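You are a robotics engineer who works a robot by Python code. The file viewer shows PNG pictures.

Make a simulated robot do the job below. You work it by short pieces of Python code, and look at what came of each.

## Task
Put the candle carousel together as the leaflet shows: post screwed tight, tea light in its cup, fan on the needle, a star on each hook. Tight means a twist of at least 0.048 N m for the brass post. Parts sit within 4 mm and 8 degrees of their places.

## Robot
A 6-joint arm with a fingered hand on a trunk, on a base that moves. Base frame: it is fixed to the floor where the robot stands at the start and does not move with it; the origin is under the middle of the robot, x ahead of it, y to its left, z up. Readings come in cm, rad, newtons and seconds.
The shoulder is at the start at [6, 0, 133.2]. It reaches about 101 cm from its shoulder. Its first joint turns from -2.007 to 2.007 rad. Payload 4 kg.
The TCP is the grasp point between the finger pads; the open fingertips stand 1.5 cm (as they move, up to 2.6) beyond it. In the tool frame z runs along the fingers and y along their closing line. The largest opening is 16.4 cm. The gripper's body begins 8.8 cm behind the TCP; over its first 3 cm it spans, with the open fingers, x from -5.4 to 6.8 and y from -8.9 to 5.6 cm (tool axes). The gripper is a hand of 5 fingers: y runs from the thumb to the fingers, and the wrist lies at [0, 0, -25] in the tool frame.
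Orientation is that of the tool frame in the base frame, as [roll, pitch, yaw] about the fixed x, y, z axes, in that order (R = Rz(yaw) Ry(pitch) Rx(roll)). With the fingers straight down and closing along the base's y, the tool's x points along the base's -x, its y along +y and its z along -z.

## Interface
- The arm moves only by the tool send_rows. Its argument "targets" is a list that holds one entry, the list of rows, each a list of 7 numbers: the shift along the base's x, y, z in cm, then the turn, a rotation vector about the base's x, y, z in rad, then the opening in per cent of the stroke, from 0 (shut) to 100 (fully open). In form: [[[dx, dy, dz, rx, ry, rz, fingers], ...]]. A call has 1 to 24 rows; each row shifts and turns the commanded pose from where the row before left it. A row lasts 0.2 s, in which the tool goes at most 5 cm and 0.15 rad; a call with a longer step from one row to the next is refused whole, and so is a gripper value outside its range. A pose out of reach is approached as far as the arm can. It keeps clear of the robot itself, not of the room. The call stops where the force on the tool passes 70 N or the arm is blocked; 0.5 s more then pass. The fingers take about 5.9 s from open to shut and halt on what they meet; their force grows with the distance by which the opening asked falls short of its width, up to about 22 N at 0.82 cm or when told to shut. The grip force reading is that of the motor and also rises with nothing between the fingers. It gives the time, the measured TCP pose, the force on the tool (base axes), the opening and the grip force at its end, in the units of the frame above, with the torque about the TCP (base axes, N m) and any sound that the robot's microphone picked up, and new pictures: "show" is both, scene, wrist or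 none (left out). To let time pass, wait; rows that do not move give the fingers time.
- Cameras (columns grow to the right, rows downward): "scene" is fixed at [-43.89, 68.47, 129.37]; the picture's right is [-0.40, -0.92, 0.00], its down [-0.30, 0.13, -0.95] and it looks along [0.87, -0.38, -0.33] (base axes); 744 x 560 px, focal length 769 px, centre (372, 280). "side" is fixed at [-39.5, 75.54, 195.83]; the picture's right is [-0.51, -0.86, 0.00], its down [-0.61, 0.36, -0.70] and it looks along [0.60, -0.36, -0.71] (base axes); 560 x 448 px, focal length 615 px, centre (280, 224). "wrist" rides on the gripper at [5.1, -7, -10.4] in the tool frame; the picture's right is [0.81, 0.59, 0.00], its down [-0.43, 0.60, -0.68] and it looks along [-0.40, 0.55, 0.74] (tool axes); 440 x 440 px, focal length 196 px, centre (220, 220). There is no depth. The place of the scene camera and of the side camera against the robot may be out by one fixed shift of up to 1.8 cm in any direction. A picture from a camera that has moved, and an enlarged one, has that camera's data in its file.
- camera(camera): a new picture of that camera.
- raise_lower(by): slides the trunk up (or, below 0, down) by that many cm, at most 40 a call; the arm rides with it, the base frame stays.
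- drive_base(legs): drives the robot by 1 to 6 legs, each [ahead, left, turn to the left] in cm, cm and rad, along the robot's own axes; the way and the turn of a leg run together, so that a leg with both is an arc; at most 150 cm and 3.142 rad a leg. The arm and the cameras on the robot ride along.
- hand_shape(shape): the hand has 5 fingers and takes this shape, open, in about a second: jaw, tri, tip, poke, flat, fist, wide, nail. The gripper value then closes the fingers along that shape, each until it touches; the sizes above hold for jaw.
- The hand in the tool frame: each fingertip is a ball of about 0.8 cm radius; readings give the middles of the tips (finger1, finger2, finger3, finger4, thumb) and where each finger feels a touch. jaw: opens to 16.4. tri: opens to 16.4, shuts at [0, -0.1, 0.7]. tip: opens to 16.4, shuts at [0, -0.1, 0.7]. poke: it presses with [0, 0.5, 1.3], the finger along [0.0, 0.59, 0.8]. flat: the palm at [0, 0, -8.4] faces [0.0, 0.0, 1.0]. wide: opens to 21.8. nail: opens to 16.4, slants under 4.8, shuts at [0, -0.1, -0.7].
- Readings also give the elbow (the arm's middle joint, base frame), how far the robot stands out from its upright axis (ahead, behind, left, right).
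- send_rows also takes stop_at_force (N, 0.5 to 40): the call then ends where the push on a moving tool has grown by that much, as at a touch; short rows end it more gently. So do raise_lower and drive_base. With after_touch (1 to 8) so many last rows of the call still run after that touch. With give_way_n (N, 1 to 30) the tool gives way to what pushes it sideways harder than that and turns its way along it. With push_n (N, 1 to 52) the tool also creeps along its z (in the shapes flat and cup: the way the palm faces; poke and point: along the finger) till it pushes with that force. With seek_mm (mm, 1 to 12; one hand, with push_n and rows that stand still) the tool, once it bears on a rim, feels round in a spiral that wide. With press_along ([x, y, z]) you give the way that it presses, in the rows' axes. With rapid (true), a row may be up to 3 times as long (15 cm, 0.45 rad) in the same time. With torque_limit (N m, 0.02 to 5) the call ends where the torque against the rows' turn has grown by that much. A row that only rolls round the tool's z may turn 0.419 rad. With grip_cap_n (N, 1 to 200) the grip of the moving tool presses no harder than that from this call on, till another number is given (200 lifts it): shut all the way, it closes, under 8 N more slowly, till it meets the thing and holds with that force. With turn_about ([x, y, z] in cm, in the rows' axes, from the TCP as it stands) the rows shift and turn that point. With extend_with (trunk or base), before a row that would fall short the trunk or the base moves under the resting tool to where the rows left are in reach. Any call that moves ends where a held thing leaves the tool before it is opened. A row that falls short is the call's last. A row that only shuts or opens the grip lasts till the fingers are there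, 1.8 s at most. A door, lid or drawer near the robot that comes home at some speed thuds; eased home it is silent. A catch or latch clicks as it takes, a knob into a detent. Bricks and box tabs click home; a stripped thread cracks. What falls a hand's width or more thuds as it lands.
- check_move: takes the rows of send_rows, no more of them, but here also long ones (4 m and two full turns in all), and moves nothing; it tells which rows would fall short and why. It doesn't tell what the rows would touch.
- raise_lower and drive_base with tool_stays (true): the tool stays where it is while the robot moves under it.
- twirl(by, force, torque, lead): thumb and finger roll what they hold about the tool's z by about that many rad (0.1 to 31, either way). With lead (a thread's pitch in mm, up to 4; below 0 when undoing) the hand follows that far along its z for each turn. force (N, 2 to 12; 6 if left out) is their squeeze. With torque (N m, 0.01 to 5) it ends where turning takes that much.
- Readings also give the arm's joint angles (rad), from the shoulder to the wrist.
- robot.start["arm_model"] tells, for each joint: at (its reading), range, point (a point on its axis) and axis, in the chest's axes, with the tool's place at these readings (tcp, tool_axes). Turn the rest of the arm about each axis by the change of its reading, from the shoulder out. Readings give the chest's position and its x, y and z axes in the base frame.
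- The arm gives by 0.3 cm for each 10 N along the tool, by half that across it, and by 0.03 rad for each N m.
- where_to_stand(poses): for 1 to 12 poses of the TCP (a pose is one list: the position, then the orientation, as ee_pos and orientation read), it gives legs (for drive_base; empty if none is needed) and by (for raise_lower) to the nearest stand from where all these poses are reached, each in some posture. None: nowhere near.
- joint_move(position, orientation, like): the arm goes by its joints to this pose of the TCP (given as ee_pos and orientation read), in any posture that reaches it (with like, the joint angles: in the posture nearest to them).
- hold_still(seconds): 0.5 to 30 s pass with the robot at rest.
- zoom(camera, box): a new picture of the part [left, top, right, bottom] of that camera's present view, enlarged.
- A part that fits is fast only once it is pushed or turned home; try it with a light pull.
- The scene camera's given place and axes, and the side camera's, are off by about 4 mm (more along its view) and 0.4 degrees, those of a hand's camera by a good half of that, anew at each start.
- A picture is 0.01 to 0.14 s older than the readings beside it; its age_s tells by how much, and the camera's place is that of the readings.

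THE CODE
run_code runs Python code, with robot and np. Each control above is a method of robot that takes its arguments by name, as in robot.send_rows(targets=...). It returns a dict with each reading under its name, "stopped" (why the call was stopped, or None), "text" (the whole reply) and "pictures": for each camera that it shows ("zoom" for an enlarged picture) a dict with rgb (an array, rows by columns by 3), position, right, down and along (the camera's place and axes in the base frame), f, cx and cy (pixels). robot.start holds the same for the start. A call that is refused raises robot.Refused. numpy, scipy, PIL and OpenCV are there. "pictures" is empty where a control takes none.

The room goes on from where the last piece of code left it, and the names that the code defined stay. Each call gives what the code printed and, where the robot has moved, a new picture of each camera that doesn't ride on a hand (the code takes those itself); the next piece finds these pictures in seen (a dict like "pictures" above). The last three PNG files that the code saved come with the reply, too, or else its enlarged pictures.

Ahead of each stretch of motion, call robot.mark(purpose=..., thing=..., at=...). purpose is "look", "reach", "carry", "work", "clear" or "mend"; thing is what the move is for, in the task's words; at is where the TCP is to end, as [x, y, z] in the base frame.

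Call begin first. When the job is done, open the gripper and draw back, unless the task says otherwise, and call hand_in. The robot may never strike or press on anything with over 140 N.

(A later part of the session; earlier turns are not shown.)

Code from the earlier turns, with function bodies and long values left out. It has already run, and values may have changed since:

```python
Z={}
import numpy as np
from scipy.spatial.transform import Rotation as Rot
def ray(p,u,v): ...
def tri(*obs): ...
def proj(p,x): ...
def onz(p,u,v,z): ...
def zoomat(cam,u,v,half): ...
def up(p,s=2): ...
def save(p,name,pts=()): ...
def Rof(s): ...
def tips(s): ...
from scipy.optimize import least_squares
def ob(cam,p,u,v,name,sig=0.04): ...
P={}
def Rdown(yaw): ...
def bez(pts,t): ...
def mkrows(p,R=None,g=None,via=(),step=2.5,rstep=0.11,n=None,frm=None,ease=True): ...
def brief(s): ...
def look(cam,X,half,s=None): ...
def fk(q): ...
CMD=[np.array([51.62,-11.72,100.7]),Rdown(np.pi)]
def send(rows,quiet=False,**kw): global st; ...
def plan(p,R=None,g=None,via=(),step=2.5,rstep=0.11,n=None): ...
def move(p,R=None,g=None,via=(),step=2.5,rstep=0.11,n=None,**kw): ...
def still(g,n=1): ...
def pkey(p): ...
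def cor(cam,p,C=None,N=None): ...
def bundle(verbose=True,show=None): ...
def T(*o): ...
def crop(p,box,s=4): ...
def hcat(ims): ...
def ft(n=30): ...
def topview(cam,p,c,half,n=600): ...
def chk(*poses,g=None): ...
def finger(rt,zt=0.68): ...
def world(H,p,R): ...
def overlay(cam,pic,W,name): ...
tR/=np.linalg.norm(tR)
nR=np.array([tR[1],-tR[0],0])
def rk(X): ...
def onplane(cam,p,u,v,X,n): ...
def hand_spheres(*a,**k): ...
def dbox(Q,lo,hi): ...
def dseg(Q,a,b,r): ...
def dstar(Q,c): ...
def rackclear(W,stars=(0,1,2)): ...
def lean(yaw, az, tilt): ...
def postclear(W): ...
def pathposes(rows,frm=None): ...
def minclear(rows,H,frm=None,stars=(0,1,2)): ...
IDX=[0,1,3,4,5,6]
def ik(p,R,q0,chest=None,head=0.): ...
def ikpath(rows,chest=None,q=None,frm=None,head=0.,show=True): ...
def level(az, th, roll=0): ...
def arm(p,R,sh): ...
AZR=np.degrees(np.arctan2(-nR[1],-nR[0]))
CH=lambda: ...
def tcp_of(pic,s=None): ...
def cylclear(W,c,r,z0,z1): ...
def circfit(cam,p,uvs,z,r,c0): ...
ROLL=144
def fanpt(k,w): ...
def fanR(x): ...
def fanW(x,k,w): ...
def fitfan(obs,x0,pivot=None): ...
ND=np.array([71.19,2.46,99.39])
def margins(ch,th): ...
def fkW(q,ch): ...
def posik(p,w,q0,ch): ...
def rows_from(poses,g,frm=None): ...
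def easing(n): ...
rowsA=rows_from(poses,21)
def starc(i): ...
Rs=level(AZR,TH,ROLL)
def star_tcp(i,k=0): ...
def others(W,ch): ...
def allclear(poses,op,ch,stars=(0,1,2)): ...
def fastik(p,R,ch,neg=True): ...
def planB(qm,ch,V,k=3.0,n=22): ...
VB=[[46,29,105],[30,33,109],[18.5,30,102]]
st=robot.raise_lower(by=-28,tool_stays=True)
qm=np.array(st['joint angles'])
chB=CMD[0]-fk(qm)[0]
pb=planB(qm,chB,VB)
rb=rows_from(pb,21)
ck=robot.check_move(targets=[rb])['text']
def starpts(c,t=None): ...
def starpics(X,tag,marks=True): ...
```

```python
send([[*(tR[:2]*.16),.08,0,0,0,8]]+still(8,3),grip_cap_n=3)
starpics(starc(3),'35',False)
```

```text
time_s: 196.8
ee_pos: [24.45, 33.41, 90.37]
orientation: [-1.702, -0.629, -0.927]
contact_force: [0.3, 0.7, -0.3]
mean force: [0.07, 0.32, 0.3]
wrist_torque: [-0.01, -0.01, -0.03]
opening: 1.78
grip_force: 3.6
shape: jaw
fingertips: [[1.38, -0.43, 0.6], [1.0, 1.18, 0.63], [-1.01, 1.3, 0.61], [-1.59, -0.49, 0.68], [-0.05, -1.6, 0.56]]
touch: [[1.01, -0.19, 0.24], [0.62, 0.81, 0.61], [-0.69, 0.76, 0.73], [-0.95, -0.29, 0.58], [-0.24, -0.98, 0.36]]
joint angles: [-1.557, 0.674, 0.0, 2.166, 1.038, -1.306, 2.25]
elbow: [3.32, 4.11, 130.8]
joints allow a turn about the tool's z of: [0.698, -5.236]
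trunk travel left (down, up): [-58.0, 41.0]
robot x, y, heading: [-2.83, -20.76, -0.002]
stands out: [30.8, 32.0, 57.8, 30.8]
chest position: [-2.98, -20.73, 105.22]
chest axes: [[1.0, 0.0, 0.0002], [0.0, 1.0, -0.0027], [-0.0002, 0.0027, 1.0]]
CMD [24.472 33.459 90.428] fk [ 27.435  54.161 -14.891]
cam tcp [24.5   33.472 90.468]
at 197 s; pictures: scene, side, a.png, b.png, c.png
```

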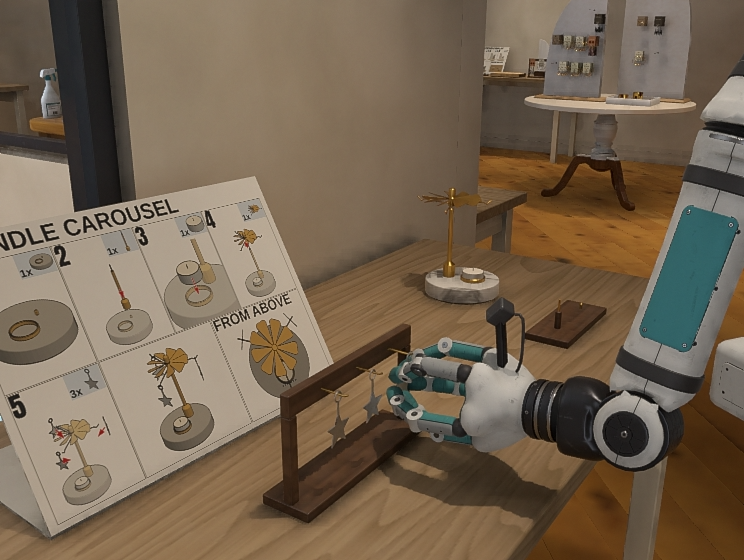

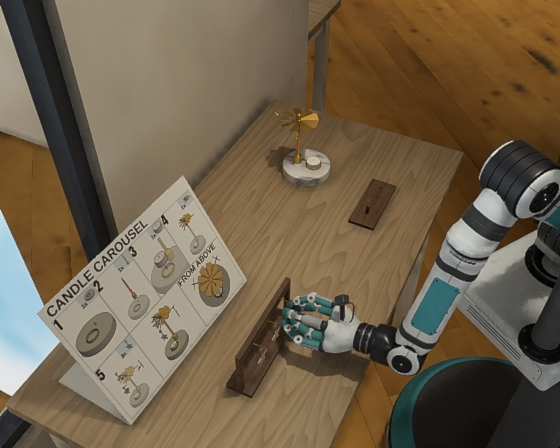

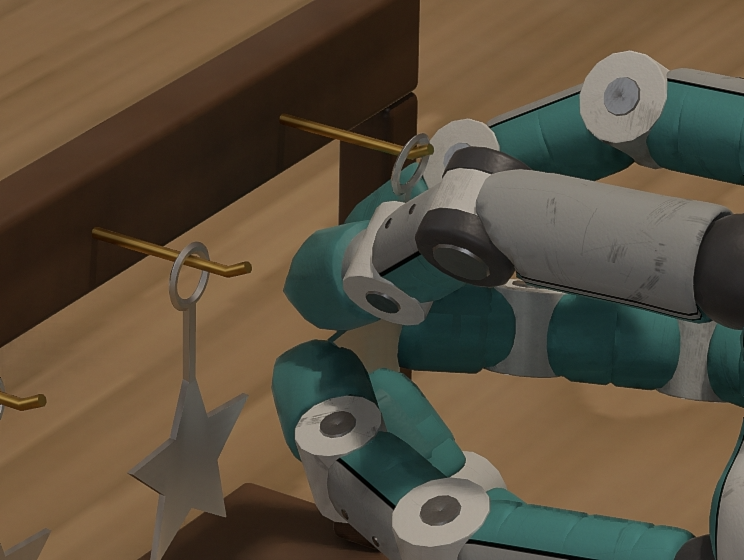

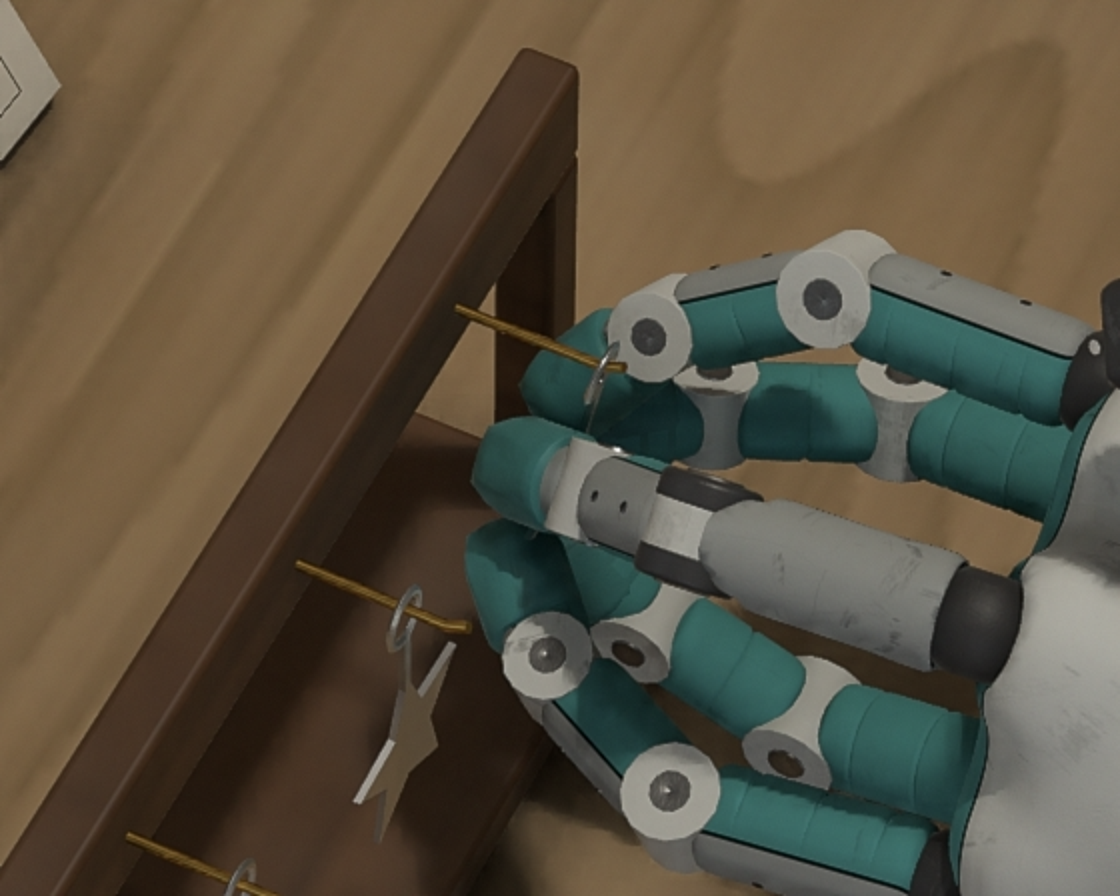

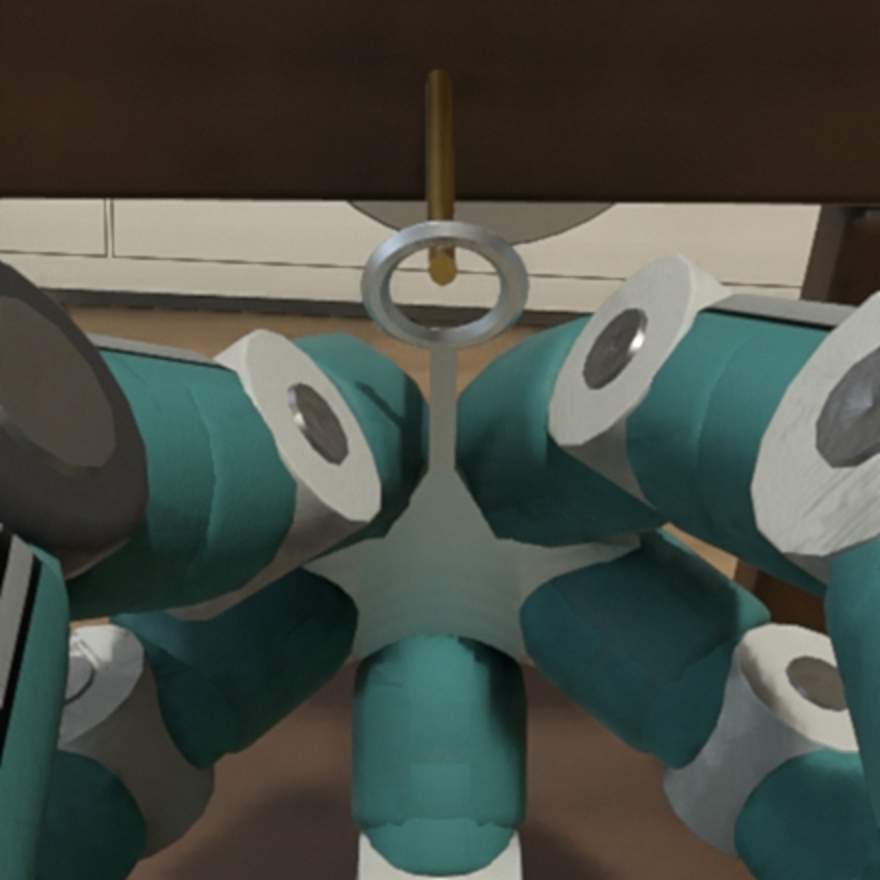

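```python
starpics(starc(3),'36',False)
Z['w36r']=up(zoomat('wrist',222,168,37));save(Z['w36r'],'c.png')
hcat([crop(Z[k],(350,110,460,220),5) for k in('s35','s36')]).save('a.png')
hcat([crop(Z[k],(550,320,660,430),5) for k in('d35','d36')]).save('b.png')
X,e=T(('wrist',Z['w35'],445,285),('scene',Z['s35'],411,166),('side',Z['d35'],601,372));print(X,e,rk(X)-rk(P['r3']))
```

```text
cam tcp [24.5   33.472 90.468]
[24.423 33.455 93.911] [0.06, 0.02, 0.04] [0.137 0.7   0.002]
at 197 s; pictures: c.png, a.png, b.png
```

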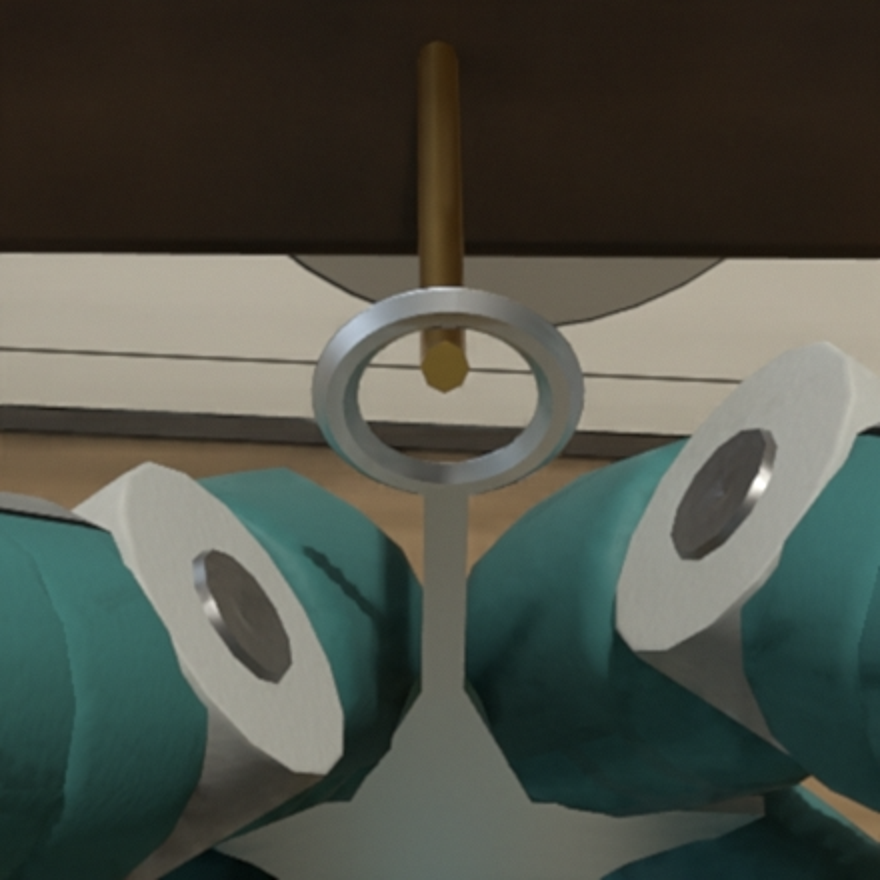

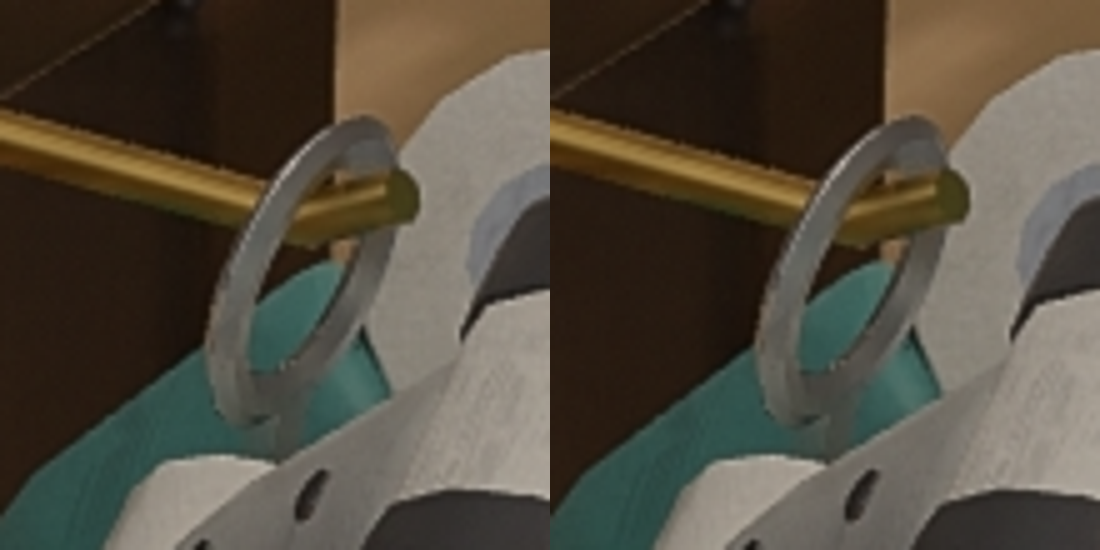

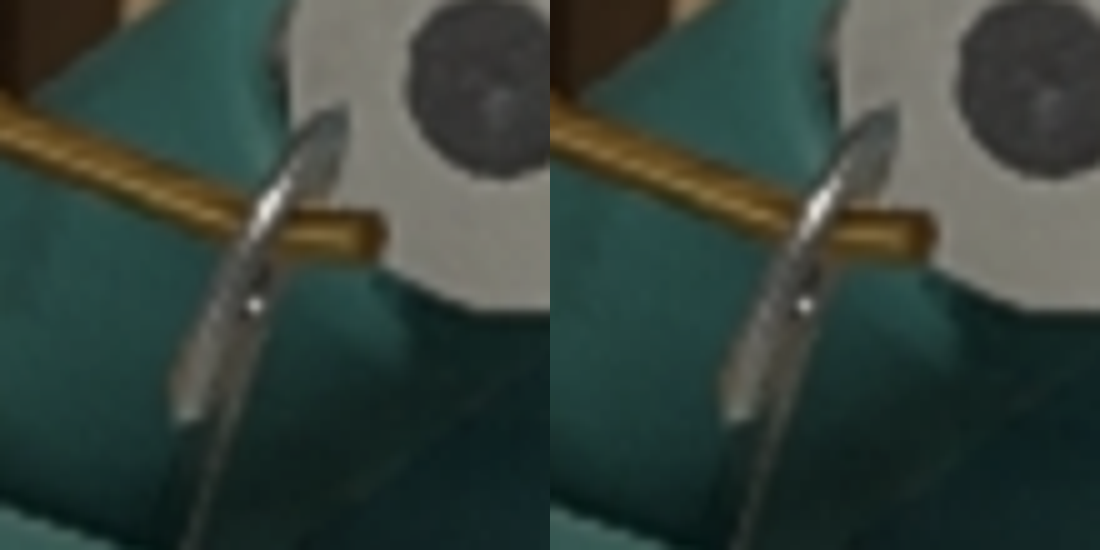

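```python
robot.mark(purpose='carry',thing='star',at=list(CMD[0]-nR*.8+[0,0,.2]))
send([[*(-nR[:2]*.4),.04,0,0,0,8],[*(-nR[:2]*.4),.16,0,0,0,8]]+still(8,2))
starpics(starc(3),'37',False)
```

```text
time_s: 198.1
ee_pos: [25.28, 33.91, 90.53]
orientation: [-1.702, -0.629, -0.927]
contact_force: [-0.9, -0.1, -0.1]
mean force: [0.31, 0.22, 0.17]
wrist_torque: [-0.02, 0.05, 0.0]
opening: 1.78
grip_force: 2.9
shape: jaw
fingertips: [[1.28, -0.55, 0.57], [0.93, 1.22, 0.58], [-0.97, 1.17, 0.51], [-1.59, -0.6, 0.54], [0.06, -1.49, 0.54]]
touch: [[1.0, 0.02, 0.1], [0.53, 0.82, 0.59], [-0.52, 0.62, 0.88], [-1.16, -0.22, 0.63], [-0.32, -1.04, 0.12]]
joint angles: [-1.539, 0.674, 0.0, 2.152, 1.023, -1.293, 2.241]
elbow: [3.89, 4.04, 129.93]
joints allow a turn about the tool's z of: [0.698, -5.236]
trunk travel left (down, up): [-58.0, 41.0]
robot x, y, heading: [-2.83, -20.76, -0.002]
stands out: [30.8, 32.0, 58.4, 30.8]
chest position: [-2.98, -20.73, 105.21]
chest axes: [[1.0, 0.0, 0.0001], [0.0, 1.0, -0.0027], [-0.0001, 0.0027, 1.0]]
CMD [25.148 33.887 90.628] fk [ 28.174  54.68  -14.691]
cam tcp [25.25  34.142 90.628]
at 198 s; pictures: scene, side, a.png, b.png, c.png
```

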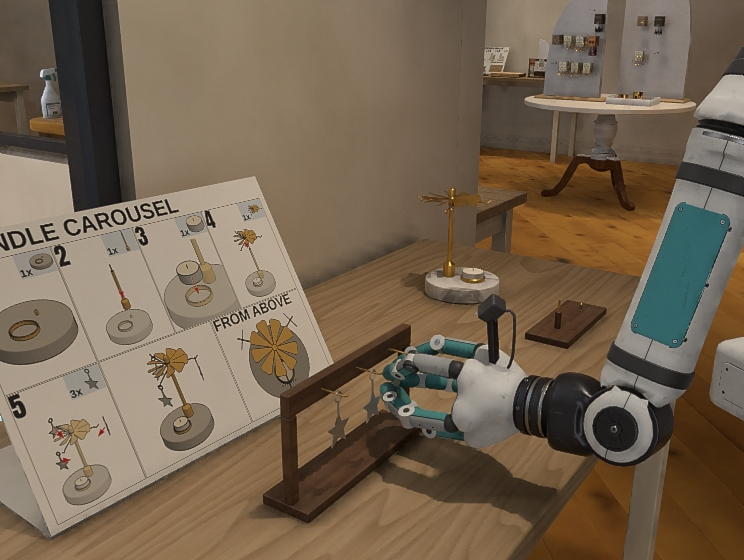

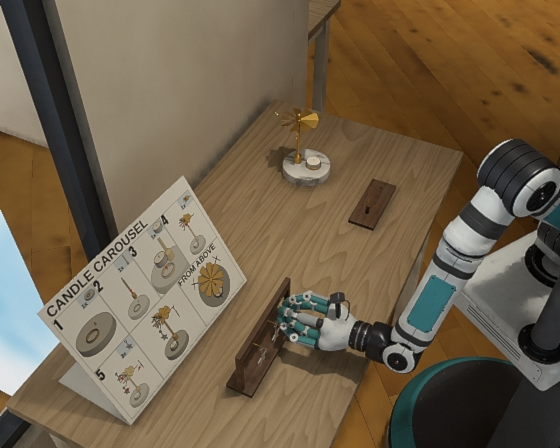

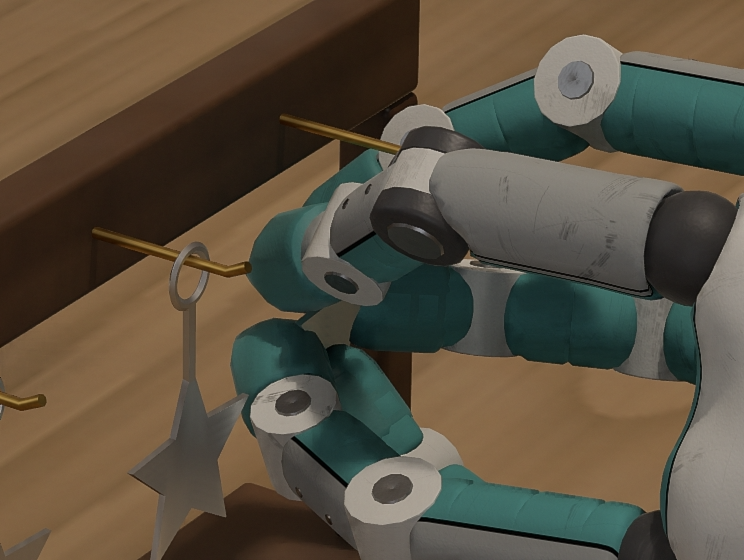

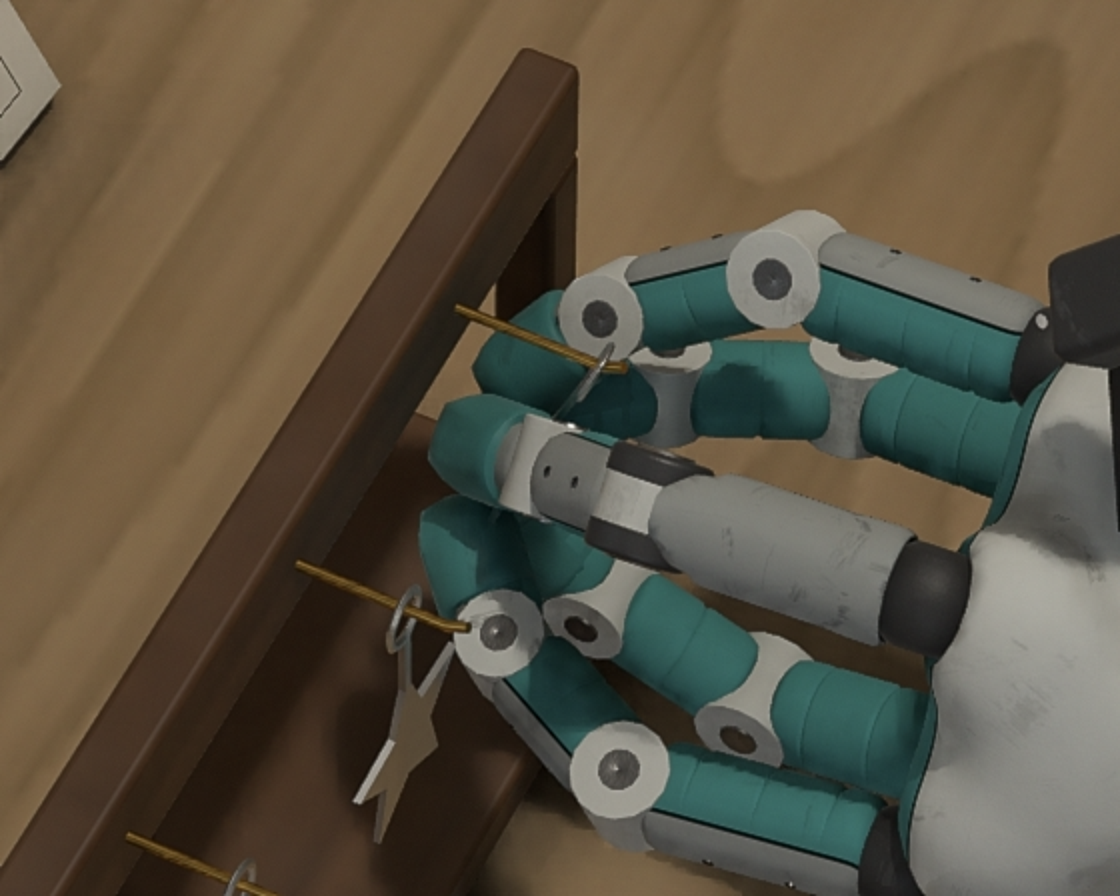

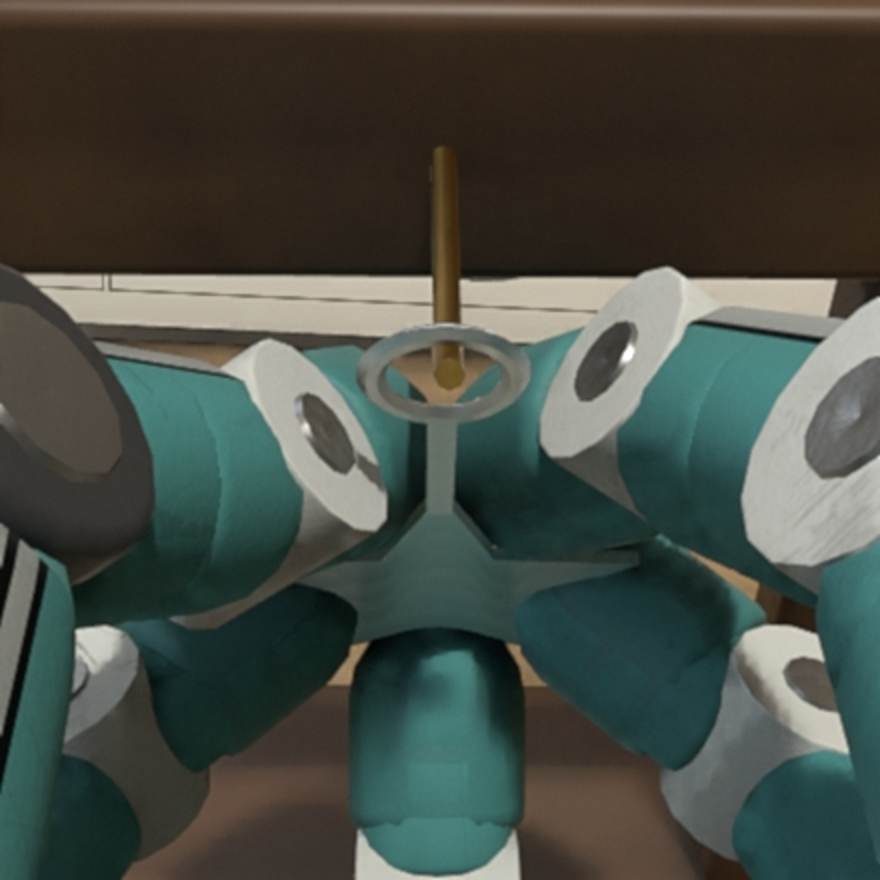

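```python
robot.mark(purpose='mend',thing='star',at=list(CMD[0]+nR*1.5+[0,0,-.3]))
send(still(21,1)+[[*(nR[:2]*.3),-.06,0,0,0,21]]*5)
starpics(starc(3),'38',False)
```

```text
time_s: 200.6
ee_pos: [23.94, 33.02, 90.23]
orientation: [-1.7, -0.629, -0.927]
contact_force: [-0.4, 0.5, 0.8]
wrist_torque: [-0.03, -0.01, 0.01]
opening: 3.5
grip_force: 0.0
shape: jaw
fingertips: [[2.28, -0.71, 0.66], [1.39, 2.0, 0.71], [-1.49, 2.05, 0.71], [-2.4, -0.77, 0.58], [0.04, -2.53, 0.59]]
joint angles: [-1.571, 0.674, 0.0, 2.175, 1.051, -1.312, 2.255]
elbow: [3.2, 3.81, 130.53]
joints allow a turn about the tool's z of: [0.698, -5.236]
trunk travel left (down, up): [-58.0, 41.0]
robot x, y, heading: [-2.83, -20.76, -0.002]
stands out: [30.8, 32.0, 58.2, 30.8]
chest position: [-3.0, -20.73, 105.22]
chest axes: [[1.0, 0.0, 0.0003], [0.0, 1.0, -0.0027], [-0.0003, 0.0027, 1.0]]
CMD [23.88  33.085 90.328] fk [ 26.867  53.813 -15.088]
cam tcp [23.967 33.14  90.313]
at 201 s; pictures: scene, side, a.png, b.png, c.png
```

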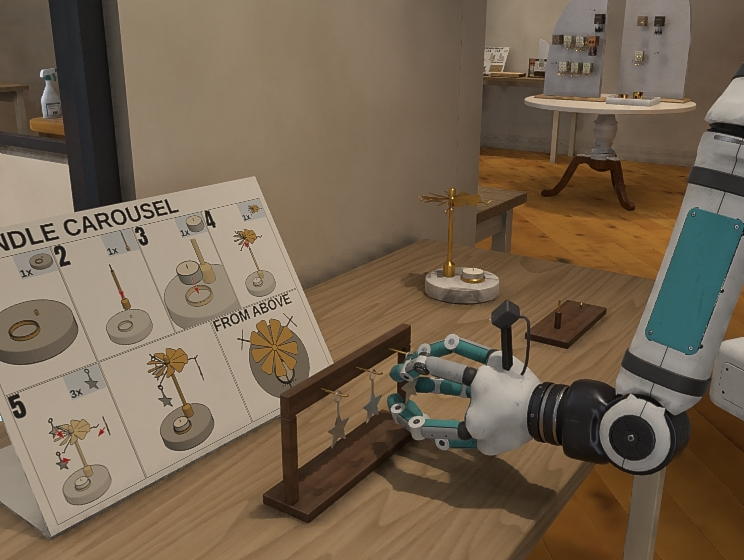

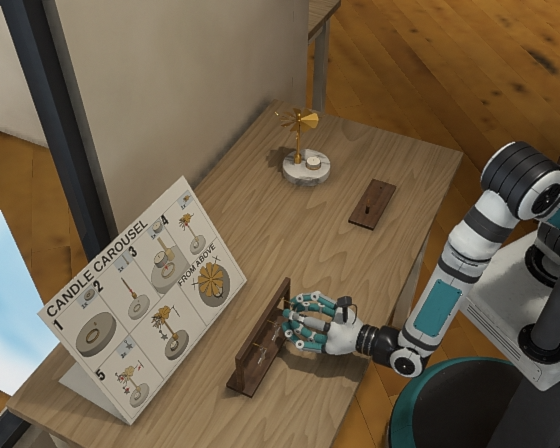

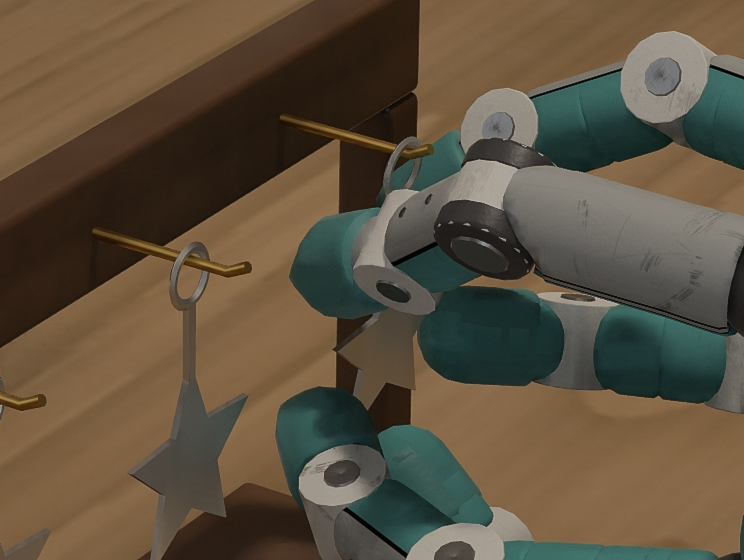

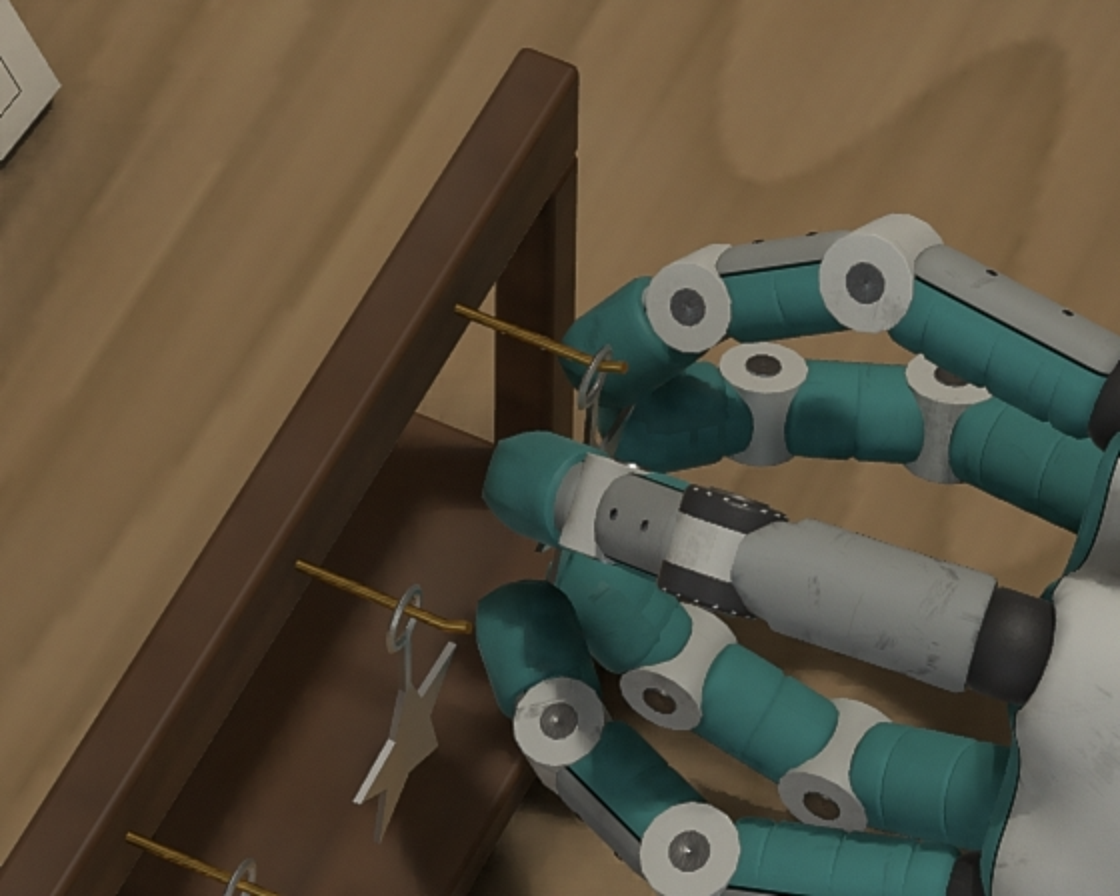

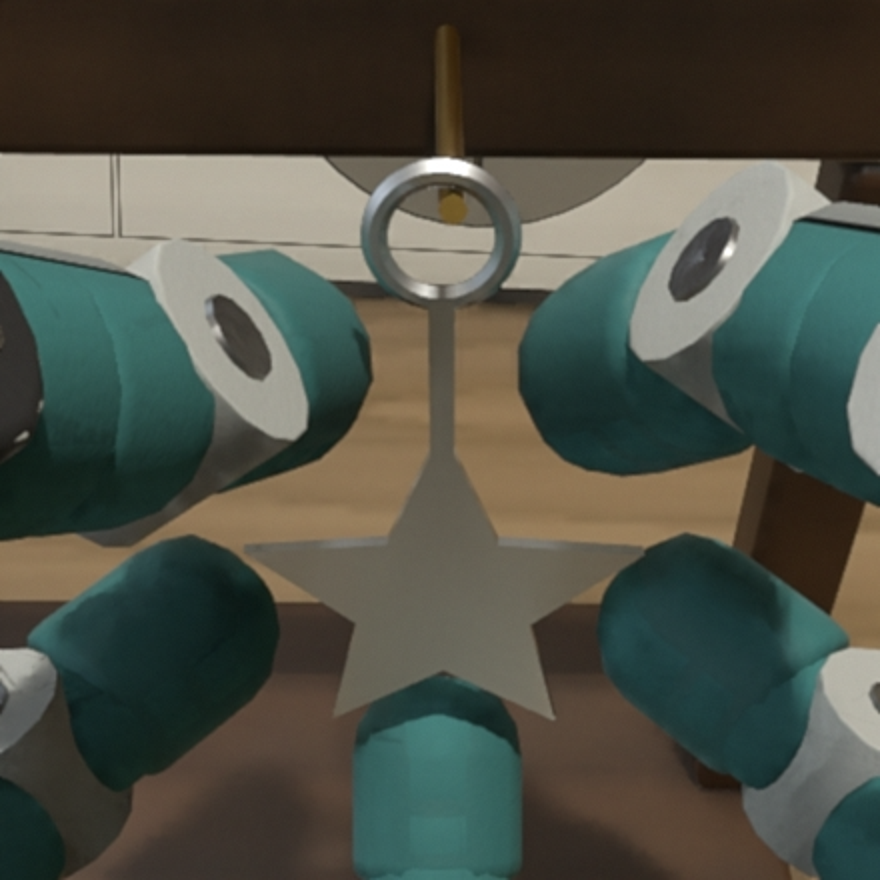

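```python
for dz in(-6,-9,-12):
    ch=CH()+[0,0,dz];o=[]
    for i,k in((1,.7),(1,3),(2,.7),(3,1.4),(3,3)):
        q,e,m=ik(P['r%d'%i]+[0,0,-3.6]+nR*k,level(AZR,0,ROLL),np.array([-1.5,.8,0,2,1,-1.2,2.2]),ch);o.append(round(m-e,2))
    print(dz,'rack',o)
    for az,r,th,ro in((-33,7.5,8,0),(-33,10,8,0),(19,7.5,6,0),(19,11,6,0),(45,7.5,6,0),(55,7.5,6,0),(62,7.5,6,-12),(62,10,6,-12)):
        a=np.radians(az);q,e,m=ik(np.array([ND[0]-r*np.cos(a),ND[1]-r*np.sin(a),94.3]),level(az,th,ROLL+ro),np.array([-.3,.8,0,2,-(a-.33)*1.3,-1.2,2.5]),ch);print('   ',az,r,q[IDX],round(m-e,2))
```

```text
-6 rack [0.07, 0.05, 0.06, 0.03, 0.02]
    -33 7.5 [-0.779  0.721  1.619  1.522 -1.319  1.702] 0.1
    -33 10 [-0.822  0.71   1.639  1.55  -1.349  1.71 ] 0.06
    19 7.5 [-0.323  0.384  2.254 -0.01  -0.961  2.519] 0.31
    19 11 [-0.322  0.321  2.361 -0.011 -1.006  2.519] 0.2
    45 7.5 [-0.006  0.487  2.073 -0.919 -1.074  2.969] 0.03
    55 7.5 [ 0.067  0.57   1.923 -1.184 -1.166  3.111] -0.11
    62 7.5 [ 0.101  0.64   1.796 -1.339 -1.242  2.992] 0.01
    62 10 [ 0.146  0.622  1.829 -1.37  -1.273  2.983] 0.02
-9 rack [0.09, 0.06, 0.08, 0.07, 0.05]
    -33 7.5 [-0.779  0.669  1.619  1.536 -1.316  1.649] 0.1
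    -33 10 [-0.822  0.658  1.638  1.562 -1.349  1.657] 0.07
    19 7.5 [-0.323  0.307  2.255 -0.011 -0.887  2.52 ] 0.31
    19 11 [-0.322  0.237  2.363 -0.012 -0.924  2.52 ] 0.2
    45 7.5 [-0.006  0.42   2.075 -0.949 -1.035  3.029] -0.03
    55 7.5 [ 0.067  0.509  1.924 -1.209 -1.144  3.172] -0.17
    62 7.5 [ 0.102  0.583  1.797 -1.357 -1.229  3.049] -0.05
    62 10 [ 0.146  0.564  1.83  -1.387 -1.262  3.041] -0.04
-12 rack [0.11, 0.08, 0.11, 0.1, 0.08]
    -33 7.5 [-0.779  0.621  1.612  1.55  -1.315  1.593] 0.1
    -33 10 [-0.822  0.61   1.632  1.574 -1.348  1.6  ] 0.07
    19 7.5 [-0.323  0.235  2.25  -0.012 -0.809  2.521] 0.32
    19 11 [-0.322  0.159  2.357 -0.012 -0.84   2.521] 0.21
    45 7.5 [-0.006  0.357  2.07  -0.983 -0.997  3.095] -0.09
    55 7.5 [ 0.067  0.452  1.92  -1.236 -1.123  3.236] -0.23
    62 7.5 [ 0.102  0.53   1.793 -1.378 -1.218  3.11 ] -0.11
    62 10 [ 0.146  0.51   1.825 -1.406 -1.252  3.103] -0.1
at 201 s; pictures: none, as the robot has not moved
```

```python
st=robot.raise_lower(by=-10,tool_stays=True);print(st['ee_pos'],st['orientation'],st['joint angles'],st['stopped'])
Rs=level(AZR,0,ROLL);CMD[1]=Rof(st)
move(CMD[0]+nR*.1+[0,0,-.03],Rs,21,n=3)
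starpics(starc(3),'39',True)
print(Rot.from_matrix(Rof(st)@Rs.T).as_rotvec())
```

```text
[24.04, 33.09, 90.14] [-1.703, -0.63, -0.926] [-1.569, 0.403, 0.0, 2.229, 1.11, -1.21, 2.056] None
time_s: 204.6
ee_pos: [23.75, 33.14, 90.25]
orientation: [-1.569, -0.624, -1.01]
contact_force: [0.6, -0.3, -0.1]
wrist_torque: [0.0, 0.01, 0.0]
opening: 3.5
grip_force: 0.1
shape: jaw
fingertips: [[2.28, -0.71, 0.66], [1.39, 2.0, 0.71], [-1.49, 2.05, 0.71], [-2.4, -0.77, 0.58], [0.04, -2.53, 0.59]]
joint angles: [-1.58, 0.471, 0.0, 2.224, 1.063, -1.344, 2.133]
elbow: [2.69, -1.46, 125.1]
joints allow a turn about the tool's z of: [0.873, -5.061]
trunk travel left (down, up): [-48.0, 51.0]
robot x, y, heading: [-2.83, -20.76, -0.002]
stands out: [30.8, 32.0, 58.2, 30.8]
chest position: [-3.01, -20.74, 95.37]
chest axes: [[1.0, 0.0, 0.0002], [0.0, 1.0, -0.0025], [-0.0002, 0.0025, 1.0]]
CMD [23.796 33.031 90.298] fk [26.687 53.781 -5.038]
cam tcp [23.726 33.119 90.324]
[ 0.004  0.001 -0.002]
at 205 s; pictures: scene, side, a.png, b.png, c.png
```

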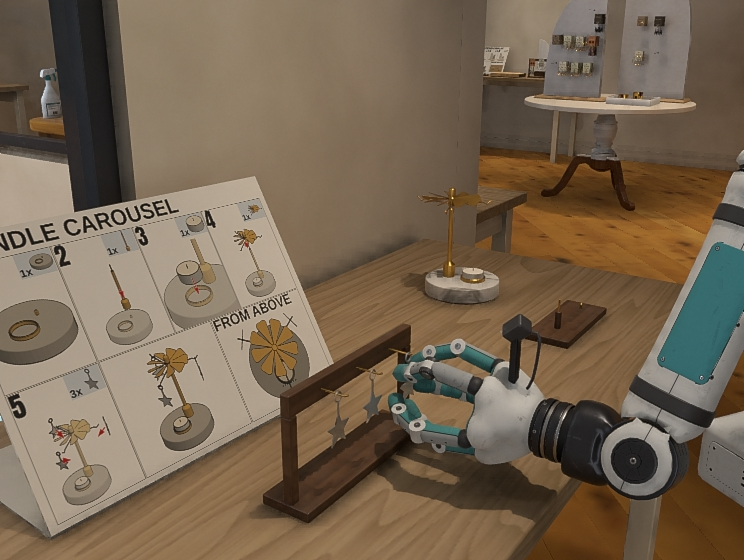

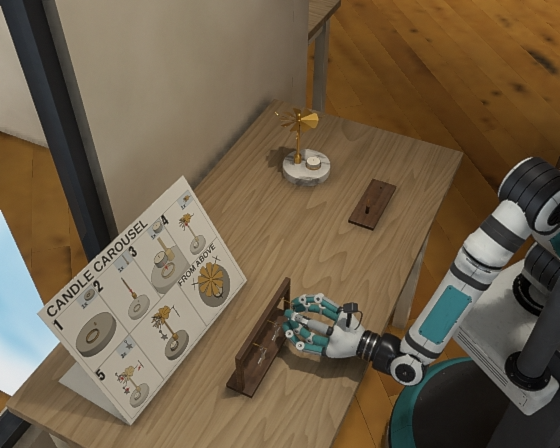

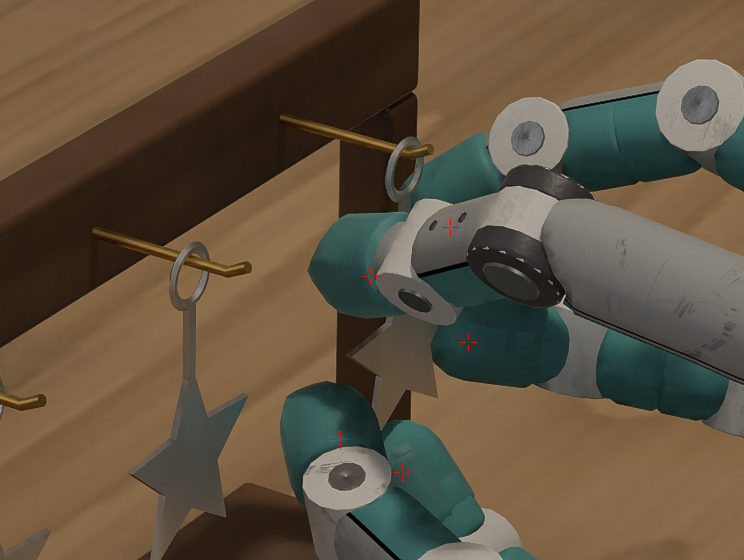

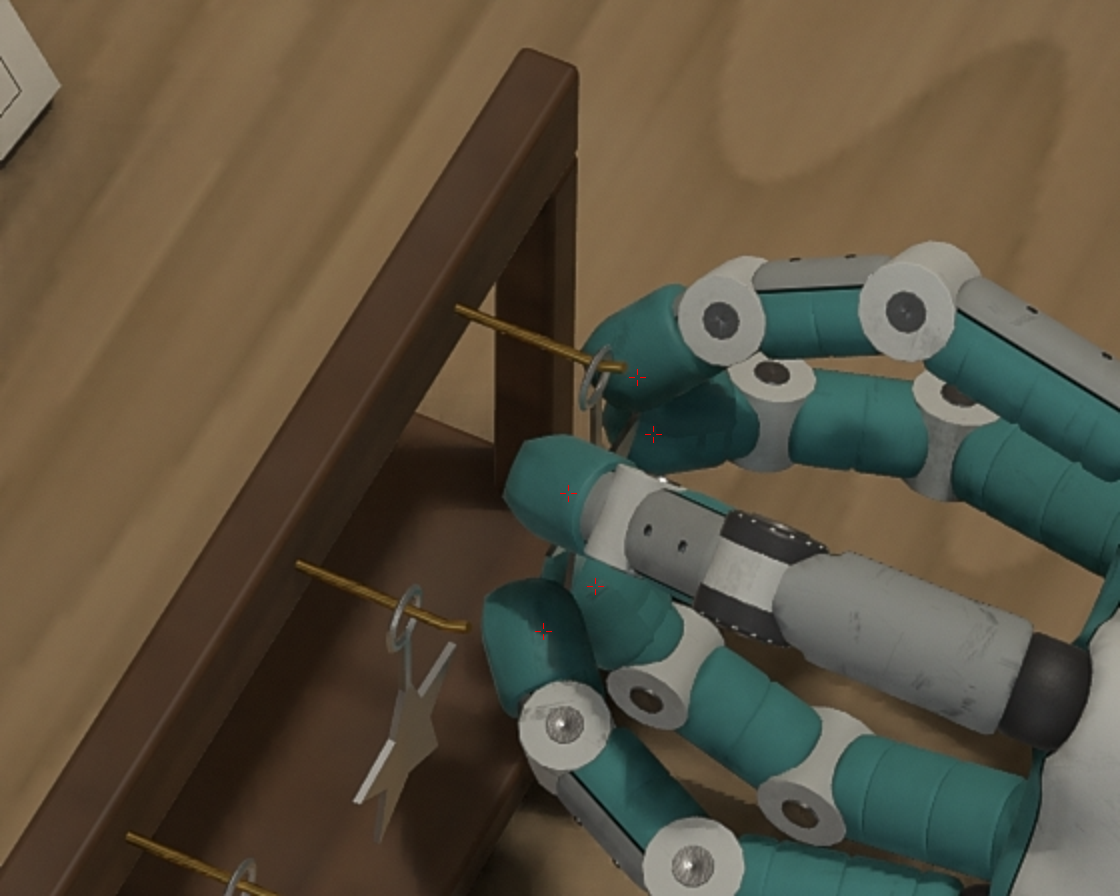

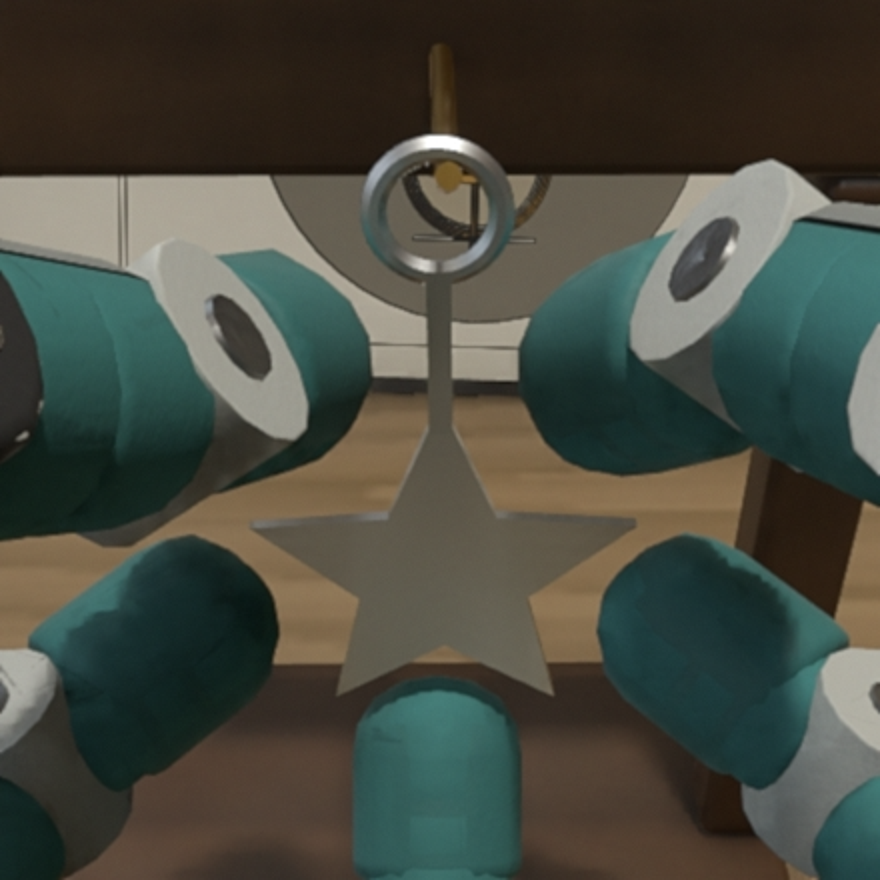

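```python
A0=np.array([[0.809,0.5878,0],[-0.432,0.595,-0.678],[-0.3985,0.5485,0.735]]).T
def toolcam(p):
    q=dict(p);q['position']=np.array([5.09,-7.0,-10.4]);q['right'],q['down'],q['along']=A0.T;return cor('wrist',q)
Rl=level(0,0,ROLL)  # tool -> (fwd,left,up)
SP={'ring':(0,3.63,0)}
for n,a,r in(('aR',72,1.9),('lR',144,1.9),('lL',216,1.9),('aL',288,1.9),('nUR',36,.85),('nLR',108,.85),('nB',180,.85),('nLL',252,.85),('nUL',324,.85)): SP[n]=(r*np.sin(np.radians(a)),r*np.cos(np.radians(a)),-.07)
def pnp(p,**uv):
    q=toolcam(p)
    def X(x,n): s=SP[n];return x[:3]+Rot.from_rotvec(x[3:]).as_matrix()@[s[2],-s[0],s[1]]
    s=least_squares(lambda x:np.concatenate([proj(q,Rl.T@X(x,n))-uv[n] for n in uv]),np.array([.6,0,0,0,0,0.]))
    print('star fwd,left,up',s.x[:3],'roll,pitch(top fwd),yaw',np.degrees(s.x[3:]),'ring',X(s.x,'ring'),'rms',round(np.sqrt((s.fun**2).mean()),1));return s.x,Rl.T@X(s.x,'ring')
pnp(Z['w34'],ring=(474,232),aL=(268,531),aR=(657,534),lL=(349,686),lR=(564,688),nUL=(408,526),nUR=(518,526),nLL=(373,597),nLR=(546,598),nB=(458,642))
pnp(Z['w38'],ring=(441,232),aL=(243,554),aR=(644,555),lL=(334,718),lR=(555,721),nUL=(386,546),nUR=(498,546),nLL=(355,623),nLR=(533,623),nB=(444,671))
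pnp(Z['w39'],ring=(437.5,209),aL=(249,527),aR=(637,525),lL=(337,696),lR=(554,696),nUL=(388,520),nUR=(497,519),nLL=(358,598),nLR=(529,598),nB=(444,646))
pnp(Z['w35'],ring=(445,285),aL=(303,565),aR=(640,545),nUR=(497,537),nLL=(357,614),nLR=(520,614))
starpics(starc(3),'40',False)
```

```text
star fwd,left,up [ 0.671 -0.207 -0.083] roll,pitch(top fwd),yaw [ 0.422 -5.845 -0.074] ring [ 0.302 -0.233  3.528] rms 1.2
star fwd,left,up [ 0.193 -0.036  0.002] roll,pitch(top fwd),yaw [-0.981 -2.034 -1.484] ring [0.065 0.028 3.629] rms 1.3
star fwd,left,up [ 0.706 -0.042 -0.096] roll,pitch(top fwd),yaw [-1.364  0.011 -1.315] ring [0.708 0.045 3.533] rms 1.0
star fwd,left,up [ 2.007 -0.179 -1.353] roll,pitch(top fwd),yaw [-1.579 -1.372  2.067] ring [ 1.918 -0.08   2.274] rms 10.9
cam tcp [23.726 33.119 90.324]
at 205 s; pictures: a.png, b.png, c.png
```

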